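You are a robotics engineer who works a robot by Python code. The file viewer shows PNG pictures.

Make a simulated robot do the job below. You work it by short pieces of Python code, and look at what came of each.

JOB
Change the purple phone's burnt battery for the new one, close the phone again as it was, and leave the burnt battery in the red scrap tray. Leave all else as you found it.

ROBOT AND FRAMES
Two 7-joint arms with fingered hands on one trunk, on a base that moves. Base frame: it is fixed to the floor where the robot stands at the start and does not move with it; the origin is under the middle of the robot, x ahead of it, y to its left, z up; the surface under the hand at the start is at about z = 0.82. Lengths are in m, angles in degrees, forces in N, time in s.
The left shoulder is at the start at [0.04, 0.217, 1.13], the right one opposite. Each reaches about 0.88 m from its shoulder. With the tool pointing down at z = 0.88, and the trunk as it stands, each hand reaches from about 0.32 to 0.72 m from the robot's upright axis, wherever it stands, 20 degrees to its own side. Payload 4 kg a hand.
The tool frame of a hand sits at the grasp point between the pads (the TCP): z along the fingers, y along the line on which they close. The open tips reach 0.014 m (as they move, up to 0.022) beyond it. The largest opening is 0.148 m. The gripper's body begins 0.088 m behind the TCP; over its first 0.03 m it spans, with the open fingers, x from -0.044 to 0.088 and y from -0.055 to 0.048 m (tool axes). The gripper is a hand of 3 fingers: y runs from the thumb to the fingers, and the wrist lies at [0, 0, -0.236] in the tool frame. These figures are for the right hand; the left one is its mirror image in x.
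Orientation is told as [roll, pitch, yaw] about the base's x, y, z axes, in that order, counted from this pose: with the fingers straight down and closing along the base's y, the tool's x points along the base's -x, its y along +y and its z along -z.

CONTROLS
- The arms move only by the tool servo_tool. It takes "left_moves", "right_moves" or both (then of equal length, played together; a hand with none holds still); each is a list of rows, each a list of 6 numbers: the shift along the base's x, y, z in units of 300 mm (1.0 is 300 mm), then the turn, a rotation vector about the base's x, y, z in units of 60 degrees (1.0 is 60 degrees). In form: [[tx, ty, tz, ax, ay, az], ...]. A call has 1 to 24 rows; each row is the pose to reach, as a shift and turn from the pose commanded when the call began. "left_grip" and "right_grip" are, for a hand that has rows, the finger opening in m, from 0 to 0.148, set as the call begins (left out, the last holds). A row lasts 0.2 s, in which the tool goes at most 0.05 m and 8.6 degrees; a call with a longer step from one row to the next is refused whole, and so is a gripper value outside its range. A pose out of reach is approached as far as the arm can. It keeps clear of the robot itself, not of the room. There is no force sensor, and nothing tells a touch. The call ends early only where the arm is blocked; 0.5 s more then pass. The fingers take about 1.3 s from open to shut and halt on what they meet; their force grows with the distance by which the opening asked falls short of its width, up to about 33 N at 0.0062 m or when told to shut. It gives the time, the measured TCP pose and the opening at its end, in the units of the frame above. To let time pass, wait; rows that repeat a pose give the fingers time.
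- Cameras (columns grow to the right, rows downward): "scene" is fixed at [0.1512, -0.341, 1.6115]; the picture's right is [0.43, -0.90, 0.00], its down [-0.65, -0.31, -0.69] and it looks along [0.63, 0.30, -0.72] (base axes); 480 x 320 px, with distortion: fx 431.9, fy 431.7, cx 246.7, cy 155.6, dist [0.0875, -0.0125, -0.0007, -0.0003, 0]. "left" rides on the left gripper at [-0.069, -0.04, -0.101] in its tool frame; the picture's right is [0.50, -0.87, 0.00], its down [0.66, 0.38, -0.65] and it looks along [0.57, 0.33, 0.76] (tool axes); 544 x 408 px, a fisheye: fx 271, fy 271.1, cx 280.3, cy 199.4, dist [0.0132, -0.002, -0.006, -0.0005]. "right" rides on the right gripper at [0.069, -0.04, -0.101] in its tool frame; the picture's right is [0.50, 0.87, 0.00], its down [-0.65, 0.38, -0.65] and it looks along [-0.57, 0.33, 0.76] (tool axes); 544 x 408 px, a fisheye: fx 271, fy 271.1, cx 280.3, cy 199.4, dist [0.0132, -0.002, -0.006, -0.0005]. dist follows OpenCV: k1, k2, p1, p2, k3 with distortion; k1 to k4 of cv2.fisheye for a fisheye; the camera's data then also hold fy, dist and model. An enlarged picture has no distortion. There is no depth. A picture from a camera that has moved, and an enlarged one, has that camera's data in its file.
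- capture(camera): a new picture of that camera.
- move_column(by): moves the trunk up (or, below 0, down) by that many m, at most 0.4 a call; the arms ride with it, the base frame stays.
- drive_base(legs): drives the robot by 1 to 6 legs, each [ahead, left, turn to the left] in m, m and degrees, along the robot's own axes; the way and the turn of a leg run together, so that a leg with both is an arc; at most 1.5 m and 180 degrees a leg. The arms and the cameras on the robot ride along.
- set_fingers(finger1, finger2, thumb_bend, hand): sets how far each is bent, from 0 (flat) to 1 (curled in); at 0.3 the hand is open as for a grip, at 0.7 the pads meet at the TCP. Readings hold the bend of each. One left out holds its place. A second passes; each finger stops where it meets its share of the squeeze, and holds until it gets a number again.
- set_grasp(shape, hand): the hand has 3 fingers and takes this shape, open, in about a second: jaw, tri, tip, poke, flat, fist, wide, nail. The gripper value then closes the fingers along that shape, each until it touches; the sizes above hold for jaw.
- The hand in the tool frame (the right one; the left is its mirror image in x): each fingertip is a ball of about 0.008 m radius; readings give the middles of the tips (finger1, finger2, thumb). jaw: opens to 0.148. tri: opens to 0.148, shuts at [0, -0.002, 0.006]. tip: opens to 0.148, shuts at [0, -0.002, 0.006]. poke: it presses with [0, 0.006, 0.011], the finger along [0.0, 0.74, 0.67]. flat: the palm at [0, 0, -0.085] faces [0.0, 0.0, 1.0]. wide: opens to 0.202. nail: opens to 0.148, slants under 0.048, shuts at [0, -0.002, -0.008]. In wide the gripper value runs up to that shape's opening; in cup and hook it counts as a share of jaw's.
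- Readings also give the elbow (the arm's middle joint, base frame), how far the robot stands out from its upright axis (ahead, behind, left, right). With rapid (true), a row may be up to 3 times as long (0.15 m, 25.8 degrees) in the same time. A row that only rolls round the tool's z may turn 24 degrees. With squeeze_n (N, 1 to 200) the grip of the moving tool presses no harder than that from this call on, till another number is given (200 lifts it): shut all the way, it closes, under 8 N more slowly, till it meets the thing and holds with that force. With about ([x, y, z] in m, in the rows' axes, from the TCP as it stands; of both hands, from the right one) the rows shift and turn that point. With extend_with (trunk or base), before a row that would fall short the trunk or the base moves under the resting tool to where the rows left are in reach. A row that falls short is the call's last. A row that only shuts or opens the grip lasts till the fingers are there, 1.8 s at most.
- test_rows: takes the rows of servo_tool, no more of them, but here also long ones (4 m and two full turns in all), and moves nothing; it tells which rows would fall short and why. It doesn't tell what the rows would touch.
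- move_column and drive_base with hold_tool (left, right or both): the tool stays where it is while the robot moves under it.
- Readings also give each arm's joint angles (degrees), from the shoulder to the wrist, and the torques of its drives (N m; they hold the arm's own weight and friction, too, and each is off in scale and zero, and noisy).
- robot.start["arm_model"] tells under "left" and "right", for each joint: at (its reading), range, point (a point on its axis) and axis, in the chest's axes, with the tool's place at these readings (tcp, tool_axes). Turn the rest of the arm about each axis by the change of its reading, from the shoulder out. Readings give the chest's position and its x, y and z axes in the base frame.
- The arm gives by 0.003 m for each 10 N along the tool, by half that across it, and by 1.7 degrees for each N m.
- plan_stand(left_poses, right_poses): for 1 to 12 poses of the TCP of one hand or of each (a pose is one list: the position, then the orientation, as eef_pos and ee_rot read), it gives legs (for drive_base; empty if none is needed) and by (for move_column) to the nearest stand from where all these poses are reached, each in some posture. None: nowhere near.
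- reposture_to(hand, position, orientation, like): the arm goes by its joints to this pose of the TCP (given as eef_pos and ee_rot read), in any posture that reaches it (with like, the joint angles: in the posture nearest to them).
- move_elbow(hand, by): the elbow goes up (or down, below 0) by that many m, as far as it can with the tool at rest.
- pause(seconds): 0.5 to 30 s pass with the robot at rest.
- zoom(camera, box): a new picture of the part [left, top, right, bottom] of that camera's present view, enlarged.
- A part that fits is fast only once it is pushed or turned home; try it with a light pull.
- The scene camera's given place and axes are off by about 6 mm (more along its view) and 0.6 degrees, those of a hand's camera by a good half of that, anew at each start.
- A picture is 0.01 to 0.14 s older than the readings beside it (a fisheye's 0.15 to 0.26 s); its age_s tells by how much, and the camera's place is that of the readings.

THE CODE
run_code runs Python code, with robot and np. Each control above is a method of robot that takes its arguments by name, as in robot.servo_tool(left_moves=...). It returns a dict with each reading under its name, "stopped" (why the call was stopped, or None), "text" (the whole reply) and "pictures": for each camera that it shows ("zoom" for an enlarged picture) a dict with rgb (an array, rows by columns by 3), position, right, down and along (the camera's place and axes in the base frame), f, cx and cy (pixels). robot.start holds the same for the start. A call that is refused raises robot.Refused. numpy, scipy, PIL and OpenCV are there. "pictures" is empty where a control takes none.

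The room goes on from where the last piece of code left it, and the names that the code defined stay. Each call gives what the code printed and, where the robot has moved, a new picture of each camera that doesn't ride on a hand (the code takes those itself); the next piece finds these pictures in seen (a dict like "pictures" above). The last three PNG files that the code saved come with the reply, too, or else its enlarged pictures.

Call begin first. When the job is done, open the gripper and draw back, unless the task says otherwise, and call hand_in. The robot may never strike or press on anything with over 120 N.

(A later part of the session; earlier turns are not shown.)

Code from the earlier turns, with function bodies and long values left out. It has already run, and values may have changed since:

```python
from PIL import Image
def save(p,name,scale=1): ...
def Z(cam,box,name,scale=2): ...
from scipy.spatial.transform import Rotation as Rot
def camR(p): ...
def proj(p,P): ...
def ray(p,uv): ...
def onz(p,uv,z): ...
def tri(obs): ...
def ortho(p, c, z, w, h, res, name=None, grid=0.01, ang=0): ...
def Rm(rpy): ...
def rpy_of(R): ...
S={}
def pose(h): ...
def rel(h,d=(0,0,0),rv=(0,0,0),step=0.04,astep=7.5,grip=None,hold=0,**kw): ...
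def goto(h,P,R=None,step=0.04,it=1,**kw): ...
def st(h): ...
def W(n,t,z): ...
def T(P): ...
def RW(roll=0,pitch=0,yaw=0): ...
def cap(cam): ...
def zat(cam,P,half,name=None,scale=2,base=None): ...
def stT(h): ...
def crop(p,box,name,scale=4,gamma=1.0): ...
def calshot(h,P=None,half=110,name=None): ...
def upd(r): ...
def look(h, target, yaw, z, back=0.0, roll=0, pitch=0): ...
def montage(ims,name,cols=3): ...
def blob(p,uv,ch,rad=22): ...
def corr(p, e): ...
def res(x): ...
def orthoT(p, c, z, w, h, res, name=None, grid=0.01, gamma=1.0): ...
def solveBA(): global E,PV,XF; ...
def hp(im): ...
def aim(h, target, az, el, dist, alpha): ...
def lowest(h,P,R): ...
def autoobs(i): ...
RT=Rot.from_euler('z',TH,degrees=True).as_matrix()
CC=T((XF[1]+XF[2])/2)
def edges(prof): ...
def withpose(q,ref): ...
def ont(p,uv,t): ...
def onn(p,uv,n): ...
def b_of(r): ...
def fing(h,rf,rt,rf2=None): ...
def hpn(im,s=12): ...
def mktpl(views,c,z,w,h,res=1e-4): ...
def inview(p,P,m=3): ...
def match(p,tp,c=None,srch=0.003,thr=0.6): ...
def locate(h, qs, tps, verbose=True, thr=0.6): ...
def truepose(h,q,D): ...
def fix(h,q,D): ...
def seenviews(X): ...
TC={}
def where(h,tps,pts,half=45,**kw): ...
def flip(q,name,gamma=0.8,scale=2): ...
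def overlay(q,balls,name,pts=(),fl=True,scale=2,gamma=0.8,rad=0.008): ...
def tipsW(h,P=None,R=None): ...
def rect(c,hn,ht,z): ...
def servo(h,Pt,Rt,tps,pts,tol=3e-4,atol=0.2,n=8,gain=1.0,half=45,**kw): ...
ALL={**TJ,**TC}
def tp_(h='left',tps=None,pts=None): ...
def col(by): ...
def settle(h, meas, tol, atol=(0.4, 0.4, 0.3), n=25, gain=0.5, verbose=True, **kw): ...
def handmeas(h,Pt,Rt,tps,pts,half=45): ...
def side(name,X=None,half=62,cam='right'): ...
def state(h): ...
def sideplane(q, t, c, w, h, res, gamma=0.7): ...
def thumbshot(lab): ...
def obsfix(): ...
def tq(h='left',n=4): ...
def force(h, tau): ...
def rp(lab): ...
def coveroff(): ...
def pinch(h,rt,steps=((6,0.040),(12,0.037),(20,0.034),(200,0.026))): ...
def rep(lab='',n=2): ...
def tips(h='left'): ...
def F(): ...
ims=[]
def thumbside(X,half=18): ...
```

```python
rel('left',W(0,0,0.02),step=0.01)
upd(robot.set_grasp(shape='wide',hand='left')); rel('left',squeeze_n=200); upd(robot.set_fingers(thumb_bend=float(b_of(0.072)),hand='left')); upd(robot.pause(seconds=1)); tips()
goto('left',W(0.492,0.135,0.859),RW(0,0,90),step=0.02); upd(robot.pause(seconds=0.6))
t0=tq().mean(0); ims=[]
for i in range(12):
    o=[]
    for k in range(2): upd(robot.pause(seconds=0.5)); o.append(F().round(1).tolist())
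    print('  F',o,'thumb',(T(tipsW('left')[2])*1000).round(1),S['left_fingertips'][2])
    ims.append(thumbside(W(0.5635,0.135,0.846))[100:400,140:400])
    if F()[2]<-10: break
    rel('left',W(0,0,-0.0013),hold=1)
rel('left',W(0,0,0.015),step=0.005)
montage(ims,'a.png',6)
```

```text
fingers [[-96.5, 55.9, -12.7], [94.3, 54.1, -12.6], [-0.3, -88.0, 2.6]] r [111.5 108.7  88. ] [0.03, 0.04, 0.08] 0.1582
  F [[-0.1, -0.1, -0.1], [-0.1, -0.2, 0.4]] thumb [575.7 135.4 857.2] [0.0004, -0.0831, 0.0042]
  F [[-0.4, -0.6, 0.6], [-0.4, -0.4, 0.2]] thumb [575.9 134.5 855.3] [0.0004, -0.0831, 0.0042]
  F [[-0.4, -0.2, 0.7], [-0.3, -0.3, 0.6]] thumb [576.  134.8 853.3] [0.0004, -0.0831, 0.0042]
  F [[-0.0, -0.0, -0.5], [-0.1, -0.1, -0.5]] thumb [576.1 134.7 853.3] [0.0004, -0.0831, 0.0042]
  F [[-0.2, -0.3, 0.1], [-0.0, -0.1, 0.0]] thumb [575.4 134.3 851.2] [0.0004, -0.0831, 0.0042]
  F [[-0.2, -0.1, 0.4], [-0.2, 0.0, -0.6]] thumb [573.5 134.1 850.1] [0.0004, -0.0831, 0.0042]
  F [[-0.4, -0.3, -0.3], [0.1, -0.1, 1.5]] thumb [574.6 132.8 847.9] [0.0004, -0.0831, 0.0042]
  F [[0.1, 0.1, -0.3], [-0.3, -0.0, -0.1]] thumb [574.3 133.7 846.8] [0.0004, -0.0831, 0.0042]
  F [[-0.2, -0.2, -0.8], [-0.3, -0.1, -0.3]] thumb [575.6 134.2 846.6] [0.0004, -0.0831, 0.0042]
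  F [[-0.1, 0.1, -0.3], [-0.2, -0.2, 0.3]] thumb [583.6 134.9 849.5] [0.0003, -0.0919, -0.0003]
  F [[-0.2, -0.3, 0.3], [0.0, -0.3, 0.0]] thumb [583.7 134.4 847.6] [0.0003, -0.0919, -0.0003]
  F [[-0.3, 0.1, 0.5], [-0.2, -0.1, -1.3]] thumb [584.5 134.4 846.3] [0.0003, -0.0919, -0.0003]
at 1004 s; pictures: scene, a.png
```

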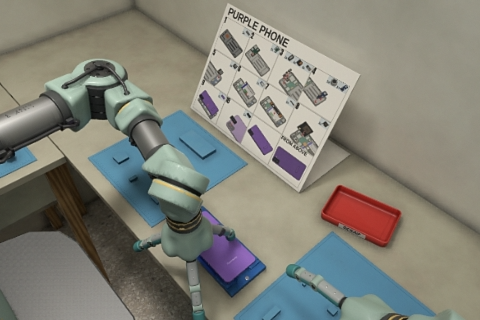

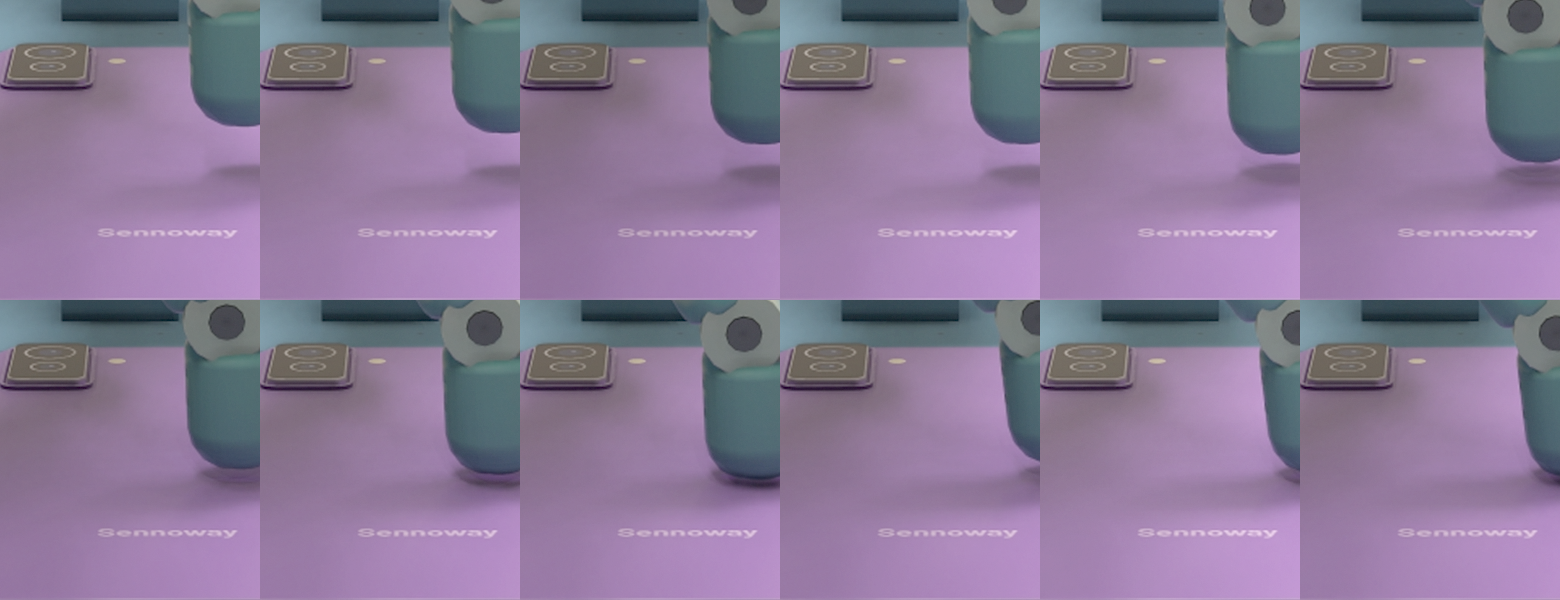

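```python
rel('left',W(0,0,0.02),step=0.01)
upd(robot.set_grasp(shape='jaw',hand='left')); rel('left',grip=0.03,hold=2); tips()
goto('left',W(0.560,0.135,0.861),RW(0,0,90),step=0.02); upd(robot.pause(seconds=0.6))
t0=tq().mean(0); ims=[]
for i in range(12):
    o=[]
    for k in range(2): upd(robot.pause(seconds=0.5)); o.append(F().round(1).tolist())
    print('  F',o,'hand z',pose('left')[0][2],'ball z',(tipsW('left')[:,2]*1000).round(1),(np.array(S['left_fingertips'])*1000).round(0).tolist())
    ims.append(thumbside(W(0.5635,0.135,0.846),25)[120:400,80:470])
    if F()[2]<-18: break
    rel('left',W(0,0,-0.0013),hold=1)
rel('left',W(0,0,0.02),step=0.005)
montage(ims,'a.png',4)
```

```text
jaw [[-20.0, 10.5, 5.6], [19.6, 11.0, 6.7], [-0.5, -22.7, 5.2]] r [22.6 22.5 22.7] [0.62, 0.62, 0.61] 0.0301
  F [[-0.3, 0.0, -0.3], [-0.3, 0.0, 0.3]] hand z 0.8599 ball z [854.3 853.  854.8] [[-20.0, 10.0, 6.0], [20.0, 11.0, 7.0], [-0.0, -23.0, 5.0]]
  F [[-0.2, -0.3, -0.2], [-0.3, -0.3, -0.2]] hand z 0.8592 ball z [853.6 852.3 854.1] [[-20.0, 10.0, 6.0], [20.0, 11.0, 7.0], [-0.0, -23.0, 5.0]]
  F [[-0.3, -0.1, 0.7], [-0.1, -0.2, 0.6]] hand z 0.8584 ball z [852.8 851.5 853.3] [[-20.0, 10.0, 6.0], [20.0, 11.0, 7.0], [-0.0, -23.0, 5.0]]
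  F [[-0.1, -0.3, 0.2], [-0.0, 0.2, 0.2]] hand z 0.8572 ball z [851.6 850.3 852.1] [[-20.0, 10.0, 6.0], [20.0, 11.0, 7.0], [-0.0, -23.0, 5.0]]
  F [[-0.1, -0.6, -0.4], [-0.1, -0.1, -0.5]] hand z 0.8556 ball z [850.  848.7 850.5] [[-20.0, 10.0, 6.0], [20.0, 11.0, 7.0], [-0.0, -23.0, 5.0]]
  F [[0.2, -0.1, -0.8], [0.1, 0.2, -0.2]] hand z 0.855 ball z [849.4 848.1 849.9] [[-20.0, 10.0, 6.0], [20.0, 11.0, 7.0], [-0.0, -23.0, 5.0]]
  F [[0.1, -0.5, -1.4], [-0.1, 0.0, -1.8]] hand z 0.8532 ball z [847.6 846.9 848.1] [[-20.0, 10.0, 6.0], [20.0, 12.0, 6.0], [-0.0, -23.0, 5.0]]
  F [[0.2, -0.4, -2.9], [1.1, -0.5, -3.6]] hand z 0.8541 ball z [847.6 848.2 849. ] [[-20.0, 12.0, 6.0], [20.0, 11.0, 6.0], [-0.0, -23.0, 5.0]]
  F [[1.2, 0.7, -6.0], [1.1, 0.7, -5.9]] hand z 0.854 ball z [847.3 848.1 848.9] [[-21.0, 11.0, 7.0], [21.0, 12.0, 6.0], [-0.0, -23.0, 5.0]]
  F [[0.6, -1.3, -8.4], [0.2, -1.5, -9.8]] hand z 0.8542 ball z [848.1 848.1 849. ] [[-20.0, 12.0, 6.0], [20.0, 12.0, 6.0], [-0.0, -22.0, 5.0]]
  F [[0.9, -2.9, -11.7], [0.9, -3.8, -12.1]] hand z 0.854 ball z [848.3 847.6 847.2] [[-21.0, 11.0, 6.0], [20.0, 11.0, 6.0], [-0.0, -23.0, 7.0]]
  F [[0.7, -2.5, -16.3], [0.7, -0.8, -16.5]] hand z 0.854 ball z [847.5 847.9 847.2] [[-20.0, 12.0, 6.0], [20.0, 11.0, 6.0], [-0.0, -23.0, 7.0]]
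at 1034 s; pictures: scene, a.png
```

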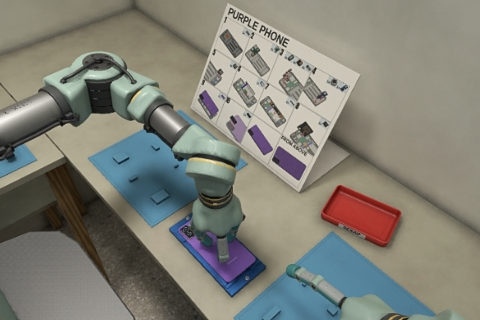

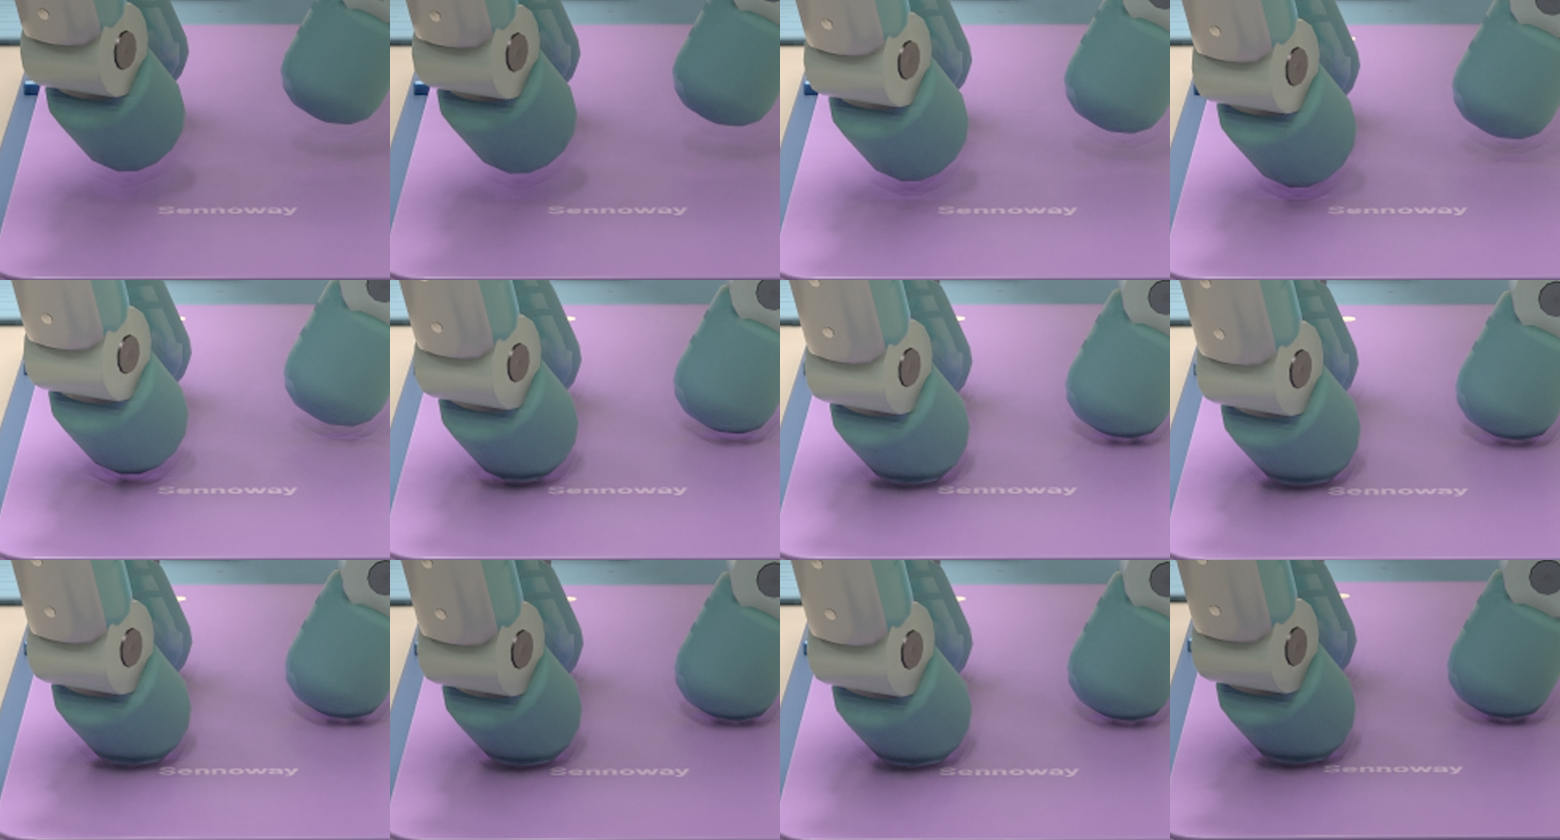

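```python
rel('left',grip=0.13,hold=2); tips()
Rp=RW(0,0,90)@Rot.from_euler('x',-8,degrees=True).as_matrix()
tt_=np.array([0,-0.073,0.006]); 
if (Rp@tt_)[2]>(Rp@np.array([0,0.036,0.006]))[2]: Rp=RW(0,0,90)@Rot.from_euler('x',8,degrees=True).as_matrix()
print(rpy_of(RT.T@Rp))
def probe(n,t,z0=0.853):
    global t0
    goto('left',W(n,t,z0+0.008)-Rp@tt_,Rp,step=0.02); goto('left',W(n,t,z0)-Rp@tt_,Rp,step=0.004,hold=1)
    t0=tq(n=2).mean(0); zs=[]
    for i in range(16):
        rel('left',W(0,0,-0.0015),hold=1); upd(robot.pause(seconds=0.5)); f=F(); zs.append((T(tipsW('left')[2])*1000,f))
        if f[2]<-6: break
    im=thumbside(W(n,t,0.846),18)[100:400,130:420]
    print((n,t),[(z.round(1).tolist(),round(f[2],1)) for z,f in zs[-3:]])
    rel('left',W(0,0,0.016),step=0.005); return im
ims=[probe(0.5635,0.14),probe(0.585,0.14),probe(0.585,0.215),probe(0.585,0.085),probe(0.5635,0.085),probe(0.538,0.216,0.856)]
montage(ims,'a.png',3)
```

```text
jaw [[-63.8, 35.8, 6.5], [63.2, 37.1, 5.5], [0.0, -72.6, 6.0]] r [73.2 73.3 72.6] [0.35, 0.35, 0.36] 0.1279
[ 8.  0. 90.]
(0.5635, 0.14) [([562.5, 139.8, 846.6], np.float64(-3.0)), ([562.3, 139.3, 847.8], np.float64(-5.3)), ([563.7, 138.6, 846.2], np.float64(-8.0))]
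(0.585, 0.14) [([585.0, 137.7, 847.2], np.float64(-5.1)), ([586.2, 137.9, 846.7], np.float64(-5.0)), ([585.0, 139.7, 846.5], np.float64(-8.7))]
(0.585, 0.215) [([586.8, 214.6, 847.9], np.float64(-1.4)), ([585.3, 213.0, 846.4], np.float64(-5.4)), ([586.8, 214.8, 846.4], np.float64(-6.7))]
(0.585, 0.085) [([586.1, 84.6, 846.6], np.float64(-4.4)), ([586.2, 84.9, 846.4], np.float64(-5.2)), ([587.3, 85.3, 847.6], np.float64(-7.6))]
(0.5635, 0.085) [([563.0, 84.3, 845.6], np.float64(-1.6)), ([562.7, 83.8, 846.7], np.float64(-4.7)), ([563.0, 83.4, 846.8], np.float64(-8.0))]
(0.538, 0.216) [([540.3, 217.3, 848.5], np.float64(-1.3)), ([538.8, 216.1, 848.0], np.float64(-2.8)), ([538.5, 216.2, 848.1], np.float64(-6.7))]
at 1115 s; pictures: scene, a.png
```

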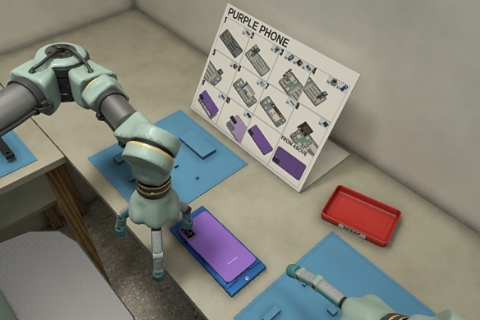

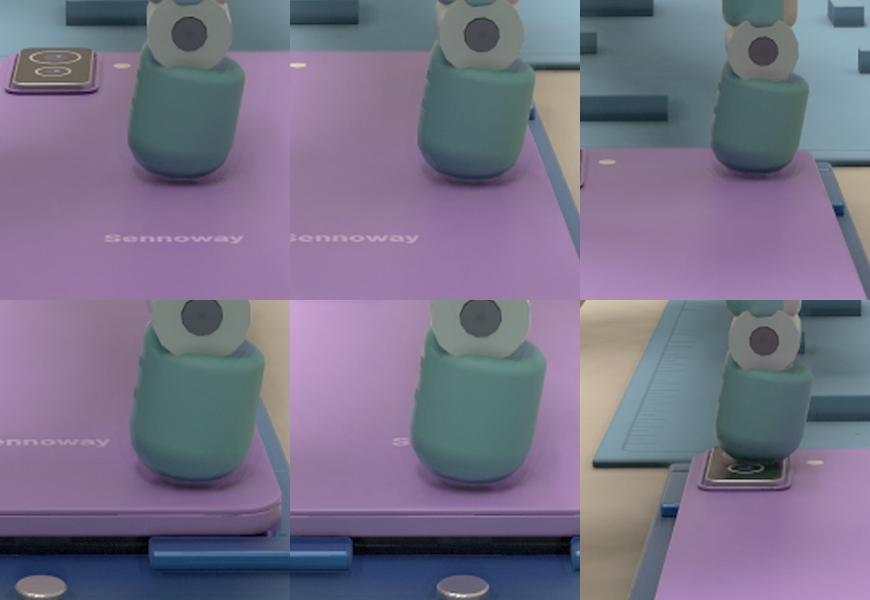

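```python
ims=[probe(n,0.153,0.851) for n in (0.591,0.596,0.601,0.604,0.607)]+[probe(0.597,0.105,0.851)]
montage(ims,'a.png',3)
```

```text
(0.591, 0.153) [([590.6, 151.7, 846.5], np.float64(-3.4)), ([588.5, 153.0, 846.6], np.float64(-5.2)), ([591.2, 152.2, 847.4], np.float64(-8.7))]
(0.596, 0.153) [([597.5, 152.9, 847.4], np.float64(-3.8)), ([596.9, 152.9, 846.5], np.float64(-4.4)), ([596.0, 152.2, 846.2], np.float64(-7.5))]
(0.601, 0.153) [([601.5, 153.5, 845.6], np.float64(-1.1)), ([601.6, 153.7, 845.7], np.float64(-4.0)), ([602.7, 153.1, 843.7], np.float64(-6.1))]
(0.604, 0.153) [([605.9, 151.9, 843.6], np.float64(-2.3)), ([605.8, 152.1, 843.3], np.float64(-3.8)), ([605.3, 152.6, 844.8], np.float64(-6.5))]
(0.607, 0.153) [([608.8, 153.3, 836.5], np.float64(-3.3)), ([608.7, 153.3, 836.4], np.float64(-5.1)), ([608.6, 153.4, 836.6], np.float64(-8.0))]
(0.597, 0.105) [([596.1, 105.0, 846.2], np.float64(-3.2)), ([596.6, 105.2, 847.7], np.float64(-5.6)), ([596.5, 103.6, 846.0], np.float64(-7.5))]
at 1191 s; pictures: scene, a.png
```

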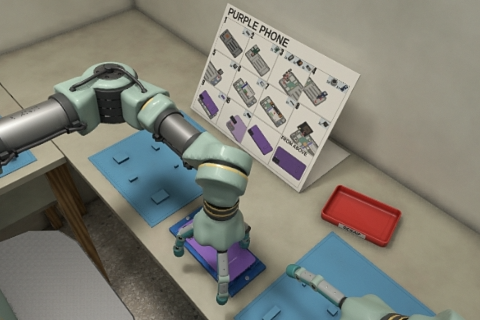

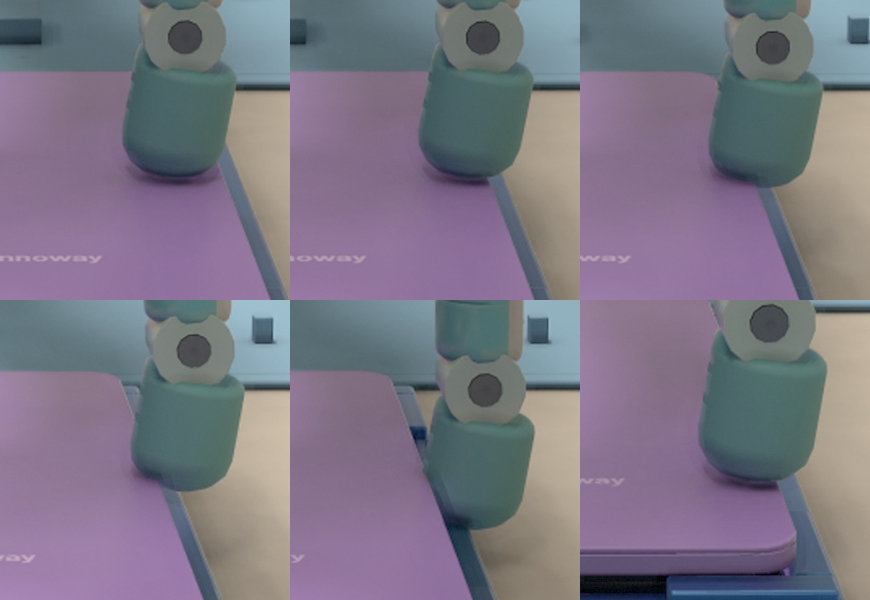

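```python
rel('left',W(0,0,0.03),step=0.01)
goto('left',W(CC[0],0.12,0.89),RW(0,0,-4)); rel('left',grip=0.100,hold=3); tips()
Ry=RW(0,0,-4); th=np.array([0,-0.058,0.006])
Pt=W(CC[0]-0.006,0.0625,0.8378)-Ry@th; print(T(Pt),[(T(Pt+Ry@np.array(x))*1000).round(1) for x in S['left_fingertips']])
goto('left',Pt+[0,0,0.012],Ry,step=0.01); upd(robot.pause(seconds=0.5)); print(coveroff()[2])
ok,(P,R,D,p,qs)=settle('left',handmeas('left',Pt,Ry,ALL,[XF[0],XF[3]]),np.array([1e-3,8e-4,4e-4]),gain=0.4,n=15,squeeze_n=200)
t0=tq().mean(0)
def rep(lab='',n=2):
    o=[]
    for i in range(n): upd(robot.pause(seconds=0.5)); o.append(F().round(1).tolist())
    tw=np.array([T(x) for x in tipsW('left')])*1000
    print(lab,'read',(T(pose('left')[0])*1000).round(1),'F',o,'\n      tips',(np.array(S['left_fingertips'])*1000).round(1).tolist(),'n',tw[:,0].round(1),'t',tw[:,1].round(1),'z',tw[:,2].round(1))
    q=zat('right',W(CC[0],0.130,0.838),47); return ((np.asarray(q['rgb'])/255.)**0.6*255).astype(np.uint8)[::-1,::-1]
ims=[rep('start')]
for i in range(5):
    rel('left',W(0,0.002,0),step=0.001,hold=1); ims.append(rep('push'))
    if F()[1]>14: break
montage(ims,'a.png',3)
```

```text
jaw [[-49.1, 30.0, 5.9], [49.7, 29.8, 6.9], [0.1, -58.4, 6.6]] r [57.5 57.9 58.4] [0.43, 0.43, 0.43] 0.1003
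[0.5616 0.1204 0.8438] [array([612.7, 146.9, 837.9]), array([514.1, 153.6, 836.9]), array([557.4,  62.1, 837.2])]
{'flash': array([-0.45, -0.56]), 'logo': array([ 0.12, -0.42])}
0 err [  0.34  -1.98 -10.99] [ 0.23 -0.16  0.13] 
4 err [ 0.86 -0.38  0.05] [ 0.13  0.13 -0.01] OK
start read [561.9 119.4 843.8] F [[0.2, 0.3, -0.6], [0.2, 0.1, -0.5]] 
      tips [[-49.1, 30.0, 5.9], [49.7, 29.8, 6.9], [0.1, -58.4, 6.6]] n [612.9 514.3 558. ] t [146.1 152.4  61.1] z [838.1 836.7 837.2]
push read [562.9 121.6 844.3] F [[-0.1, 0.1, -0.6], [0.1, 0.4, -0.4]] 
      tips [[-49.1, 30.0, 5.9], [49.7, 29.8, 6.9], [0.1, -58.4, 6.6]] n [613.9 515.3 559. ] t [148.3 154.6  63.4] z [838.6 837.2 837.7]
push read [562.3 122.2 844.5] F [[-0.1, 1.3, 0.4], [0.3, 1.5, 0.8]] 
      tips [[-49.1, 30.0, 5.9], [49.7, 29.8, 6.9], [0.3, -58.4, 5.6]] n [613.3 514.7 558.1] t [148.9 155.2  64. ] z [838.8 837.4 838.9]
push read [561.5 123.6 844.1] F [[0.1, 3.4, 0.2], [0.2, 4.0, -0.0]] 
      tips [[-49.1, 30.0, 5.9], [49.7, 29.8, 6.9], [-0.1, -59.1, 5.9]] n [612.5 513.9 557.7] t [150.3 156.6  64.7] z [838.3 837.  838.3]
push read [561.6 124.  844.1] F [[0.2, 5.8, 0.2], [-0.0, 6.6, 0.8]] 
      tips [[-49.1, 30.0, 5.9], [49.7, 29.8, 6.9], [-0.1, -59.1, 5.9]] n [612.6 514.  557.8] t [150.7 157.   65. ] z [838.3 836.9 838.4]
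push read [561.3 125.  844.6] F [[0.2, 10.1, -0.5], [0.1, 10.8, -0.4]] 
      tips [[-49.1, 30.0, 5.9], [49.7, 29.8, 6.9], [0.5, -58.2, 6.6]] n [612.3 513.7 557.1] t [151.7 157.9  66.9] z [838.8 837.3 838.3]
at 1218 s; pictures: scene, a.png
```

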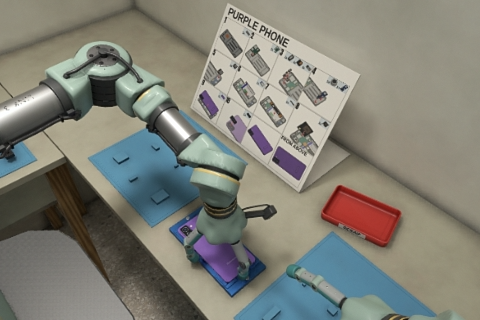

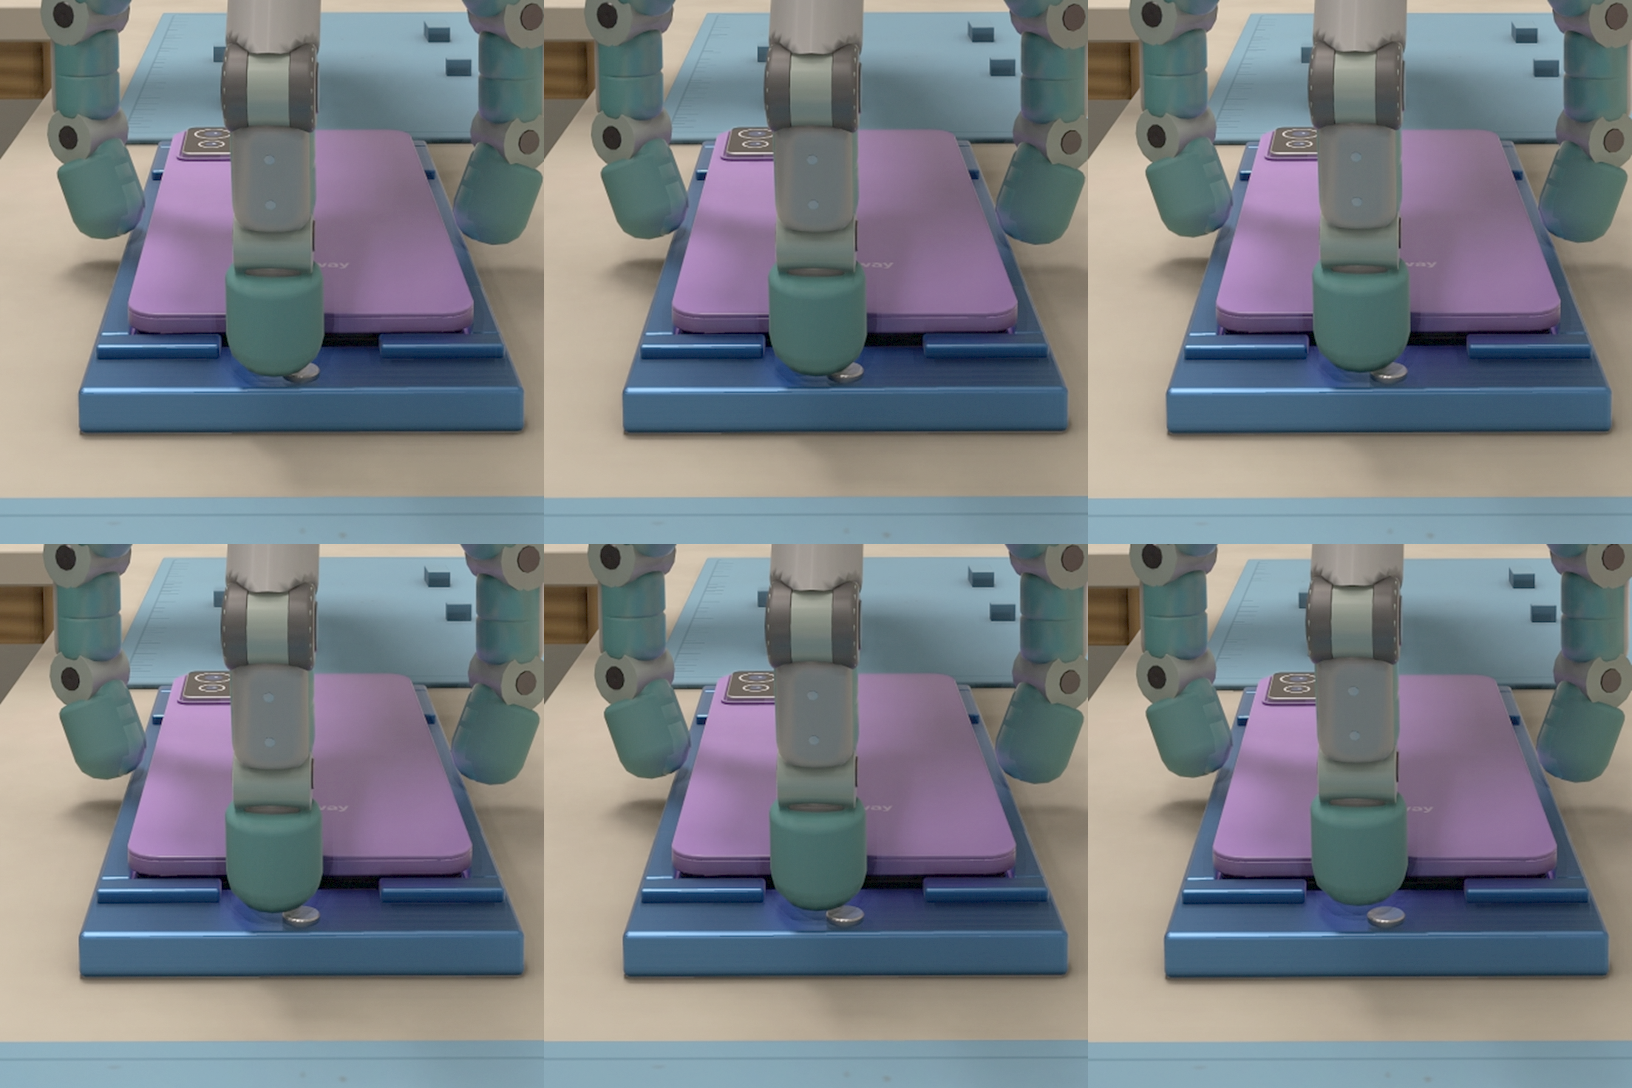

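```python
rel('left',W(0,0.002,0),step=0.001,hold=1); ims=[rep('push')]
def rollabout(h,pt,ang,extra=(0,0,0),axis=None):
    P,R=pose(h); rv=(W(1,0,0) if axis is None else axis)*ang; Q=Rot.from_rotvec(rv,degrees=True).as_matrix()
    d=pt+Q@(P-pt)-P+np.array(extra); return rel(h,d,rv,step=0.001,astep=0.5,hold=1)
for i in range(4):
    tw=tipsW('left'); rollabout('left',(tw[0]+tw[1])/2,-0.7,(0,0,0.0005)); ims.append(rep('up'))
montage(ims,'a.png',3)
```

```text
push read [562.  125.7 847.4] F [[-0.1, 12.2, -4.0], [0.2, 12.5, -5.3]] 
      tips [[-49.1, 30.0, 5.9], [49.7, 29.8, 6.9], [0.0, -58.1, 6.2]] n [612.9 514.3 558.3] t [152.3 158.5  67.6] z [841.3 839.8 842.1]
up read [562.2 130.3 847.4] F [[-0.2, 3.4, -6.3], [-0.1, 1.5, -5.6]] 
      tips [[-49.1, 30.0, 5.9], [49.7, 29.8, 6.9], [-0.1, -56.3, 5.7]] n [613.2 514.6 558.7] t [156.9 163.   73.9] z [841.1 839.4 843.2]
up read [559.4 131.9 847.4] F [[-0.6, -0.8, -4.8], [-0.7, -1.2, -4.9]] 
      tips [[-49.1, 30.0, 5.9], [49.7, 29.8, 6.9], [0.3, -58.2, 5.2]] n [610.3 511.6 555.6] t [158.7 164.5  73.7] z [840.9 839.1 844.1]
up read [559.4 131.7 847.4] F [[-0.1, -1.2, -4.9], [-0.2, -0.8, -3.0]] 
      tips [[-49.1, 30.0, 5.9], [49.7, 29.8, 6.9], [0.4, -58.3, 5.8]] n [610.3 511.6 555.3] t [158.3 164.3  73.4] z [840.6 839.  843.9]
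up read [559.5 132.  847.7] F [[0.0, -0.2, -1.4], [0.2, -0.1, -1.4]] 
      tips [[-49.1, 30.0, 5.9], [49.7, 29.8, 6.9], [-0.3, -58.6, 5.7]] n [610.4 511.8 556.1] t [158.5 164.4  73.3] z [840.7 838.9 845. ]
at 1228 s; pictures: scene, a.png
```

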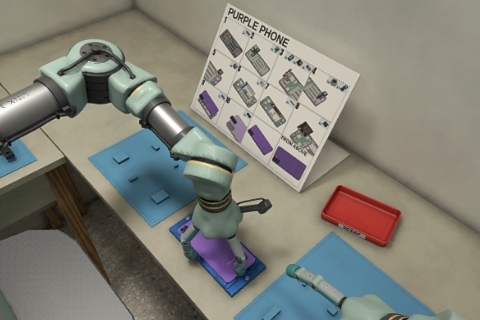

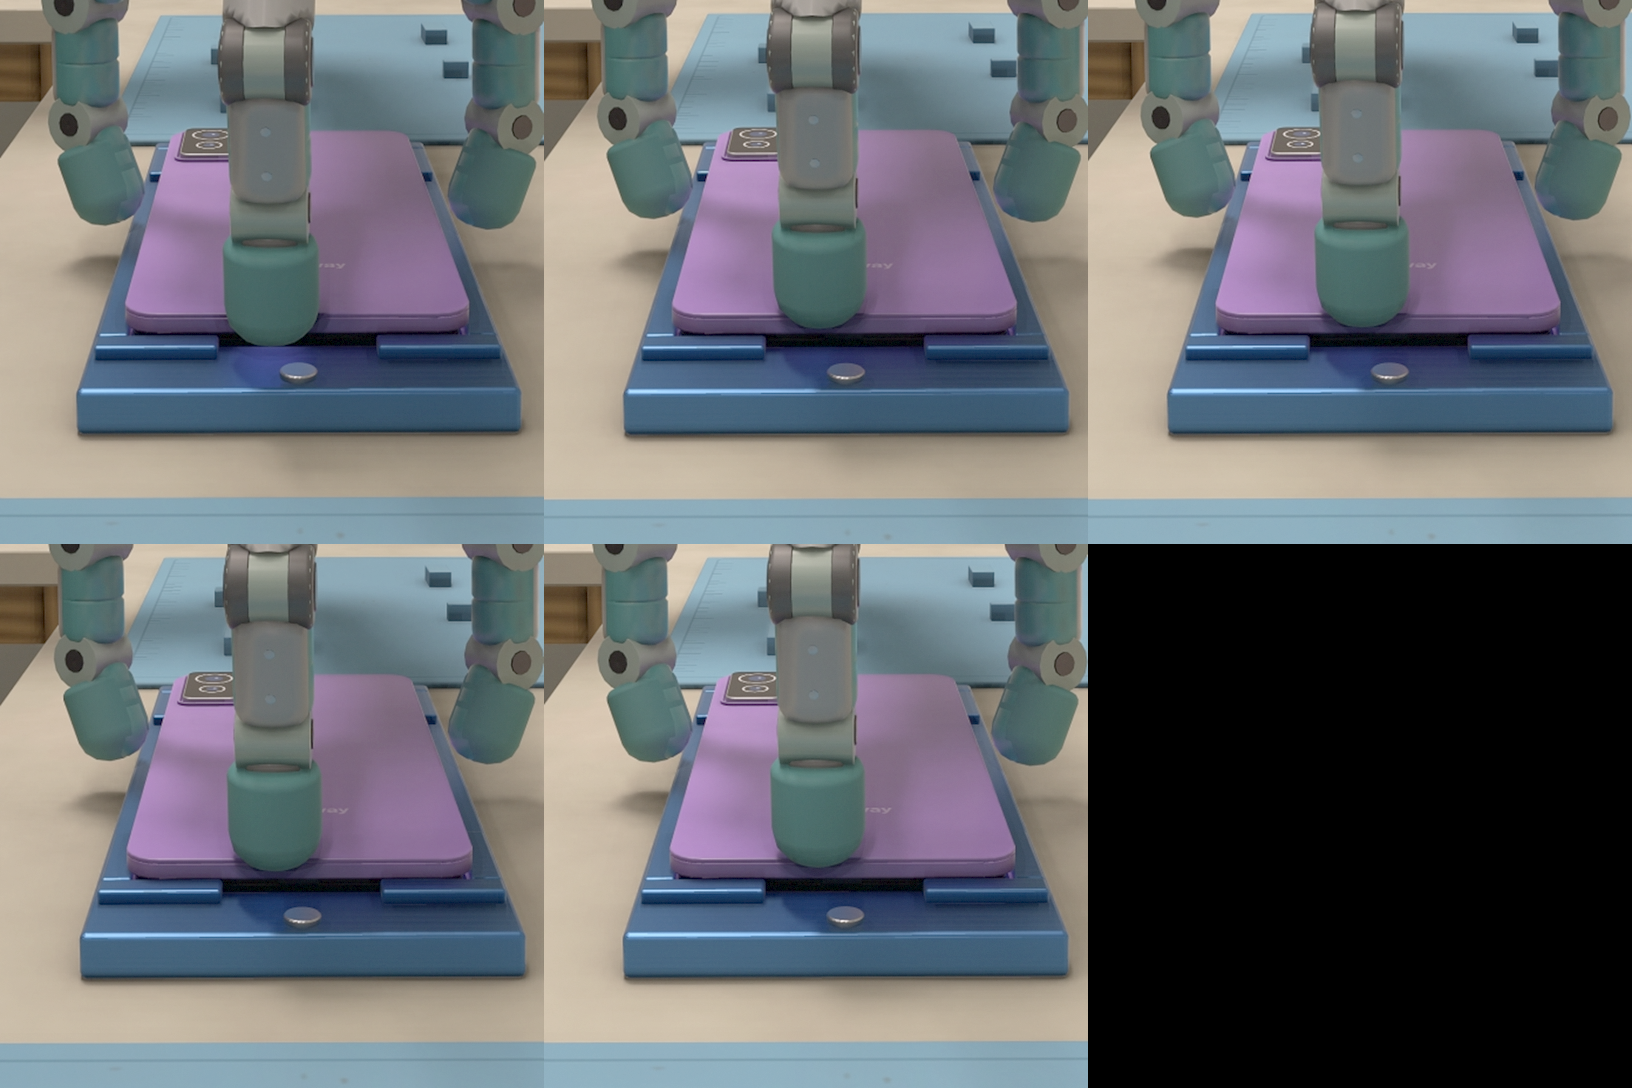

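```python
rel('left',W(0,0,0.015),step=0.005); rel('left',grip=0.13,hold=3)
Rq=RW(2.5,0,0); tt_=np.array([0,-0.0735,0.006]); print((Rq@tt_)[2],(Rq@np.array([0.063,0.036,0.006]))[2])
def thumbto(n,t,z,step=0.01): goto('left',W(n,t,z)-Rq@tt_,Rq,step=step,hold=1)
def thumbnow():
    p=cap('left'); qs=[zat('left',X,45,base=p) for X in (XF[0],XF[3],XF[1]) if inview(p,X,8)]; D=locate('left',qs,ALL,verbose=False); P,R=truepose('left',p,D)
    return T(P+R@tt_)*1000
thumbto(0.578,0.036,0.86)
res_=[]
for z in (0.8295,0.832,0.834,0.8355):
    thumbto(0.578,0.038,z+0.004); thumbto(0.578,0.040,z,0.003); t0=tq(n=2).mean(0); L=[]
    for i in range(10):
        rel('left',W(0,0.0015,0),hold=1); upd(robot.pause(seconds=0.5)); f=F(); L.append((thumbnow().round(1).tolist(),f.round(1).tolist()))
        if f[1]>5 or f[2]<-5: break
    print(z,*L[-3:],sep='\n   ')
    rel('left',W(0,-0.008,0),step=0.004)
Image.new('RGB',(8,8)).save('a.png')
```

```text
-0.009200314300843343 -0.004423991384339051
0.8295
   ([578.2, 44.1, 828.3], [1.2, 1.7, -0.1])
   ([577.9, 44.5, 829.4], [2.0, 3.6, 0.4])
   ([578.1, 45.1, 829.0], [1.6, 6.3, -2.2])
0.832
   ([576.3, 43.6, 832.9], [-0.0, 1.0, -0.6])
   ([575.9, 45.4, 832.3], [0.4, 3.1, -0.9])
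   ([576.8, 46.5, 833.2], [-0.5, 5.4, -1.9])
0.834
   ([580.0, 52.0, 836.2], [-0.0, 2.0, -3.0])
   ([578.4, 55.2, 835.8], [0.3, 2.3, -1.1])
   ([579.1, 57.5, 837.8], [0.3, 2.9, -3.0])
0.8355
   ([578.0, 52.7, 838.3], [0.2, 1.0, -0.6])
   ([577.3, 53.5, 838.2], [-0.1, 0.2, -0.1])
   ([578.8, 56.1, 837.4], [0.2, 0.4, -1.5])
at 1284 s; pictures: scene, a.png
```

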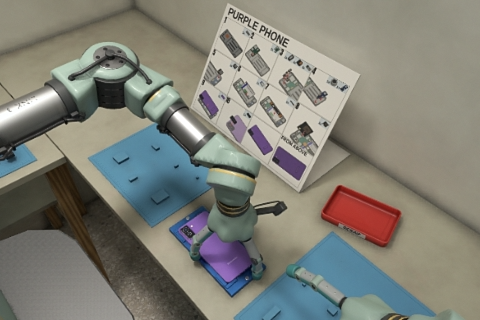

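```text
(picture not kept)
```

```python
rel('left',W(0,0,0.025),step=0.01)
Rq=RW(6,0,0)
def vprobe(n,t,z0,lim=-5):
    global t0
    thumbto(n,t,z0+0.005); thumbto(n,t,z0,0.003); t0=tq(n=2).mean(0); L=[]
    for i in range(14):
        rel('left',W(0,0,-0.0013),hold=1); upd(robot.pause(seconds=0.5)); f=F(); L.append((thumbnow().round(1).tolist(),f.round(1).tolist()))
        if f[2]<lim: break
    print((n,t),*L[-3:],sep='\n   '); im=thumbside(W(n,t,0.846),22)[100:450,100:450]
    rel('left',W(0,0,0.014),step=0.005); return im
print(coveroff()[2])
ims=[vprobe(0.558,t,0.850) for t in (0.080,0.076,0.073,0.070)]+[vprobe(0.580,0.073,0.850)]
montage(ims,'a.png',5)
```

```text
{'flash': array([ 0. , -0.4]), 'logo': array([ 0.49, -0.27])}
(0.558, 0.08)
   ([557.4, 81.1, 847.4], [-0.5, 0.2, -3.6])
   ([557.1, 82.9, 846.2], [-0.5, 0.1, -4.2])
   ([556.3, 81.6, 848.1], [0.5, -0.2, -8.7])
(0.558, 0.076)
   ([557.9, 75.3, 847.9], [0.4, 0.6, -3.9])
   ([559.4, 75.5, 846.5], [-0.6, -0.4, -5.0])
   ([557.0, 73.8, 846.9], [-0.1, -0.1, -7.5])
(0.558, 0.073)
   ([556.2, 74.0, 844.9], [-0.2, 0.3, -1.9])
   ([557.8, 73.2, 846.2], [-0.9, 0.1, -4.4])
   ([558.6, 73.5, 845.6], [-0.7, 0.5, -5.7])
(0.558, 0.07)
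   ([555.7, 73.2, 845.2], [-0.2, 0.0, -3.6])
   ([557.6, 72.6, 844.3], [-0.6, 0.6, -4.7])
   ([557.5, 70.8, 844.4], [0.1, 1.2, -5.3])
(0.58, 0.073)
   ([578.4, 72.4, 845.6], [-0.0, -0.7, -1.6])
   ([578.4, 72.0, 845.3], [0.2, 0.6, -2.2])
   ([578.6, 73.5, 844.8], [0.0, 0.5, -5.4])
at 1337 s; pictures: scene, a.png
```

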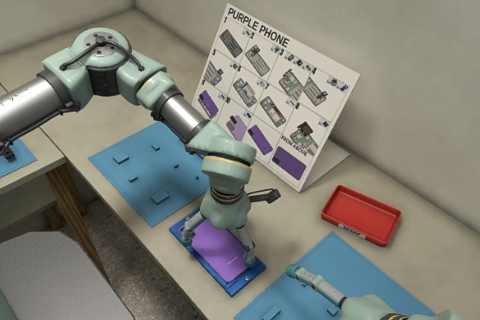

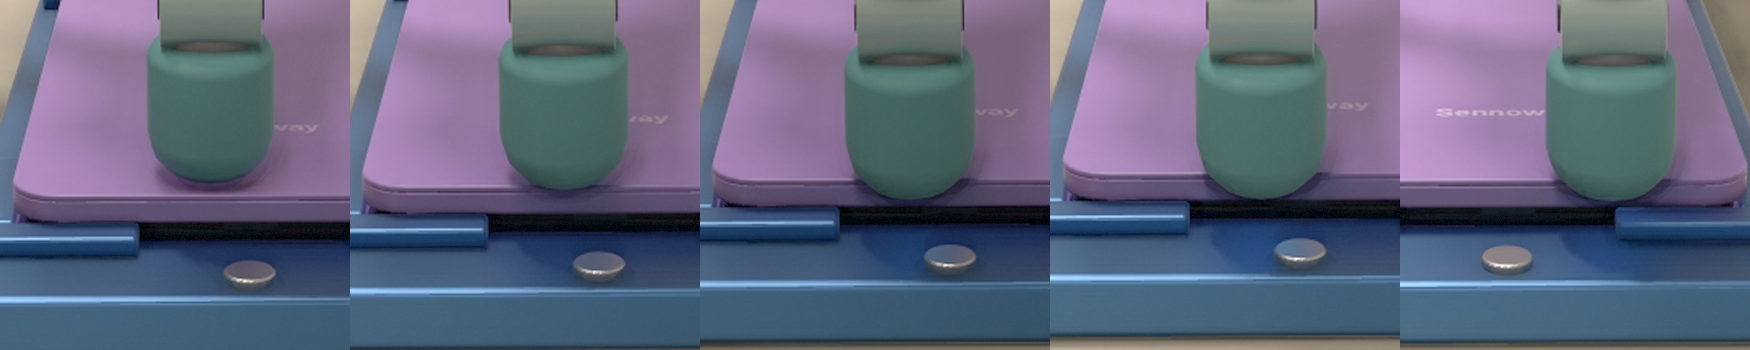

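```python
print(robot.start['text'][:3000])
p=cap('scene'); save(p,'a.png',2)
zat('scene',W(CC[0],CC[1],0.835),70,'b.png')
side('c.png')
```

```text
time: 0.0
left_eef_pos: [0.5807, 0.1124, 1.0335]
left_ee_rot: [0.0, 0.1, 0.1]
left_grip_width: 0.1481
left_shape: jaw
left_bend: [0.3, 0.3, 0.3]
left_fingertips: [[-0.0704, 0.0412, 0.0065], [0.0711, 0.0409, 0.0057], [0.0, -0.0828, 0.0052]]
left_joint angles: [110.8, 18.8, -101.6, 70.1, -107.2, 112.9, -77.3]
left_joint torques: [20.62, -0.61, 3.95, -1.53, 0.05, -0.04, -0.05]
left_elbow: [0.3717, 0.3052, 1.2497]
right_eef_pos: [0.3667, -0.2647, 1.0327]
right_ee_rot: [0.1, 0.1, 0.1]
right_grip_width: 0.1478
right_shape: jaw
right_bend: [0.3, 0.3, 0.3]
right_fingertips: [[0.071, 0.0405, 0.0068], [-0.0708, 0.0414, 0.0061], [0.0, -0.0817, 0.0063]]
right_joint angles: [97.3, 56.2, -68.5, 125.9, -124.5, 141.0, 109.2]
right_joint torques: [13.62, -1.07, 5.36, -1.14, 0.16, 0.05, -0.06]
right_elbow: [0.2616, -0.5063, 1.1694]
trunk travel left (down, up): [-0.3, 0.206]
robot x, y, heading: [-0.0007, 0.0008, 0.2]
stands out: [0.675, 0.276, 0.38, 0.577]
chest position: [0.0045, -0.0003, 1.1287]
chest axes: [[1.0, 0.0, -0.0046], [0.0, 1.0, 0.001], [0.0046, -0.001, 1.0]]
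at 1337 s; pictures: a.png, b.png, c.png
```

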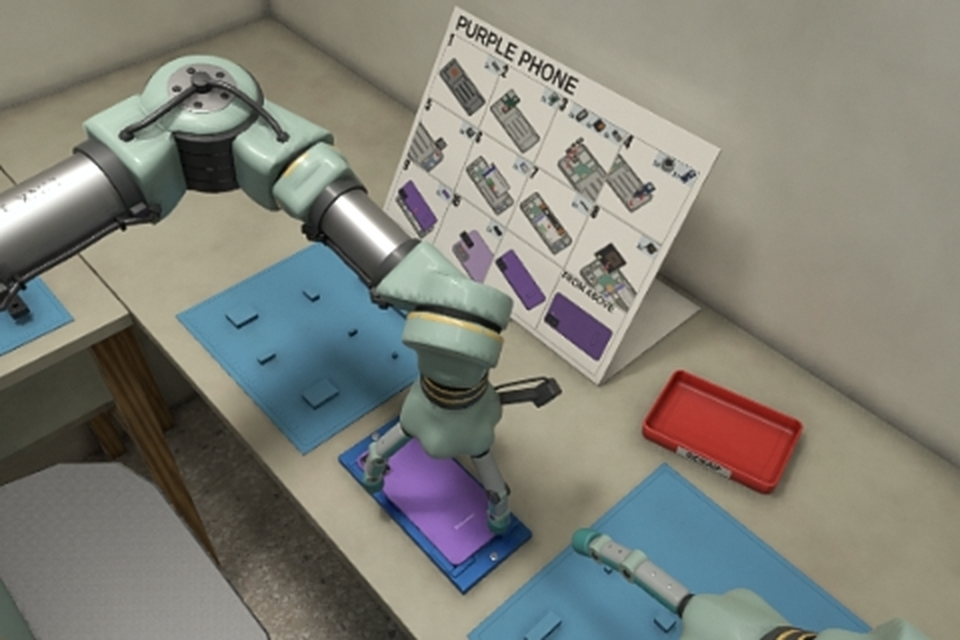

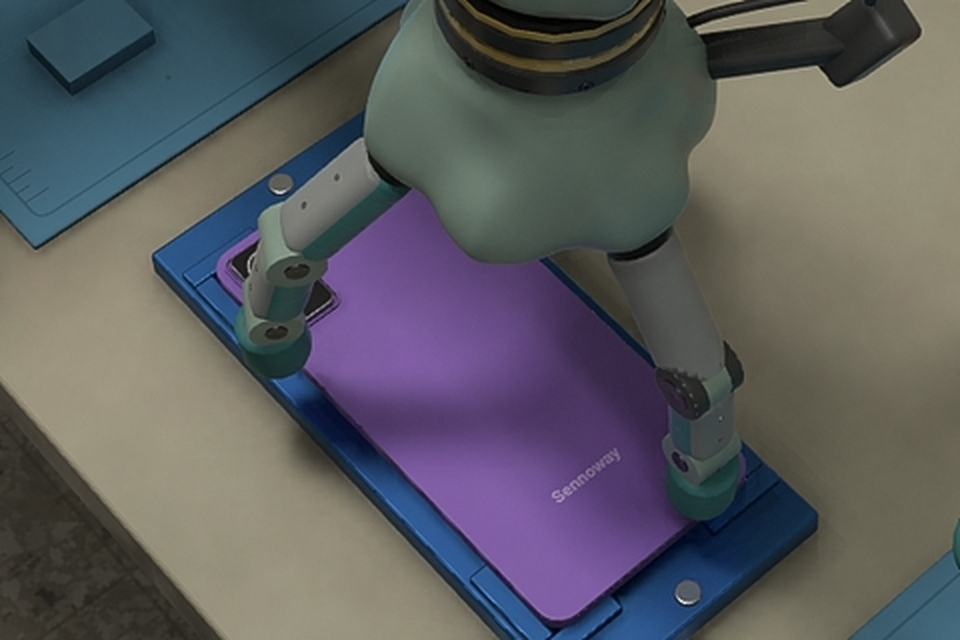

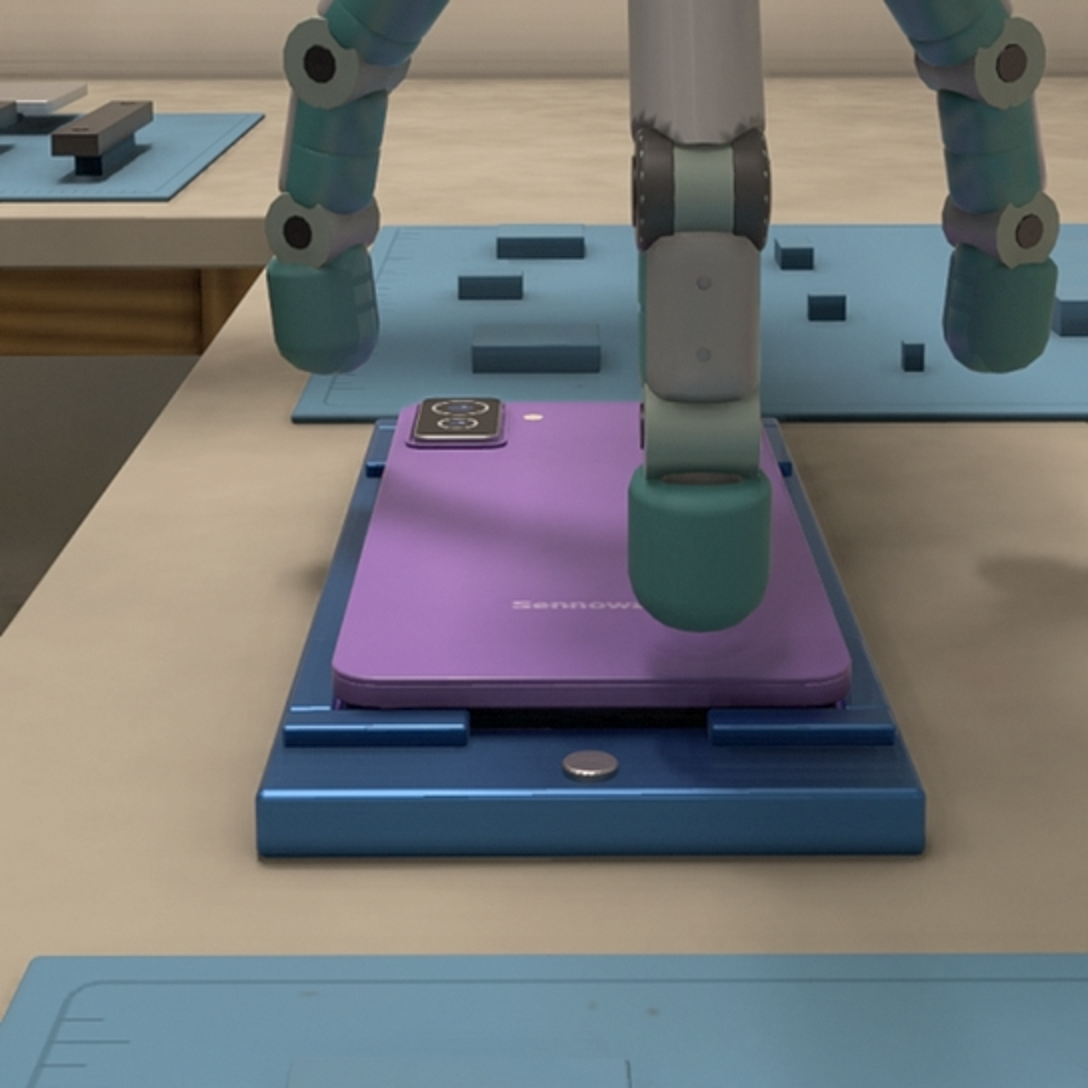

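```python
p=cap('right'); flip(p,'a.png')
p2=cap('left'); save(p2,'b.png',2)
q=zat('right',W(0.35,1.0,0.83),70); flip(q,'c.png',scale=2)
stT('left');stT('right')
```

```text
left ntz [0.5804 0.1444 0.87  ] rpyT [ 5.9  -0.1   0.12] w 0.1303 q [96.3, 11.7, -107.2, 98.3, -115.4, 94.8, -33.4] t 1337.4
right ntz [ 0.5647 -0.1095  0.939 ] rpyT [ 25.3  -36.1   51.52] w 0.1465 q [56.6, 63.9, -52.1, 106.8, -93.3, 88.6, 39.8] t 1337.4
at 1337 s; pictures: a.png, b.png, c.png
```

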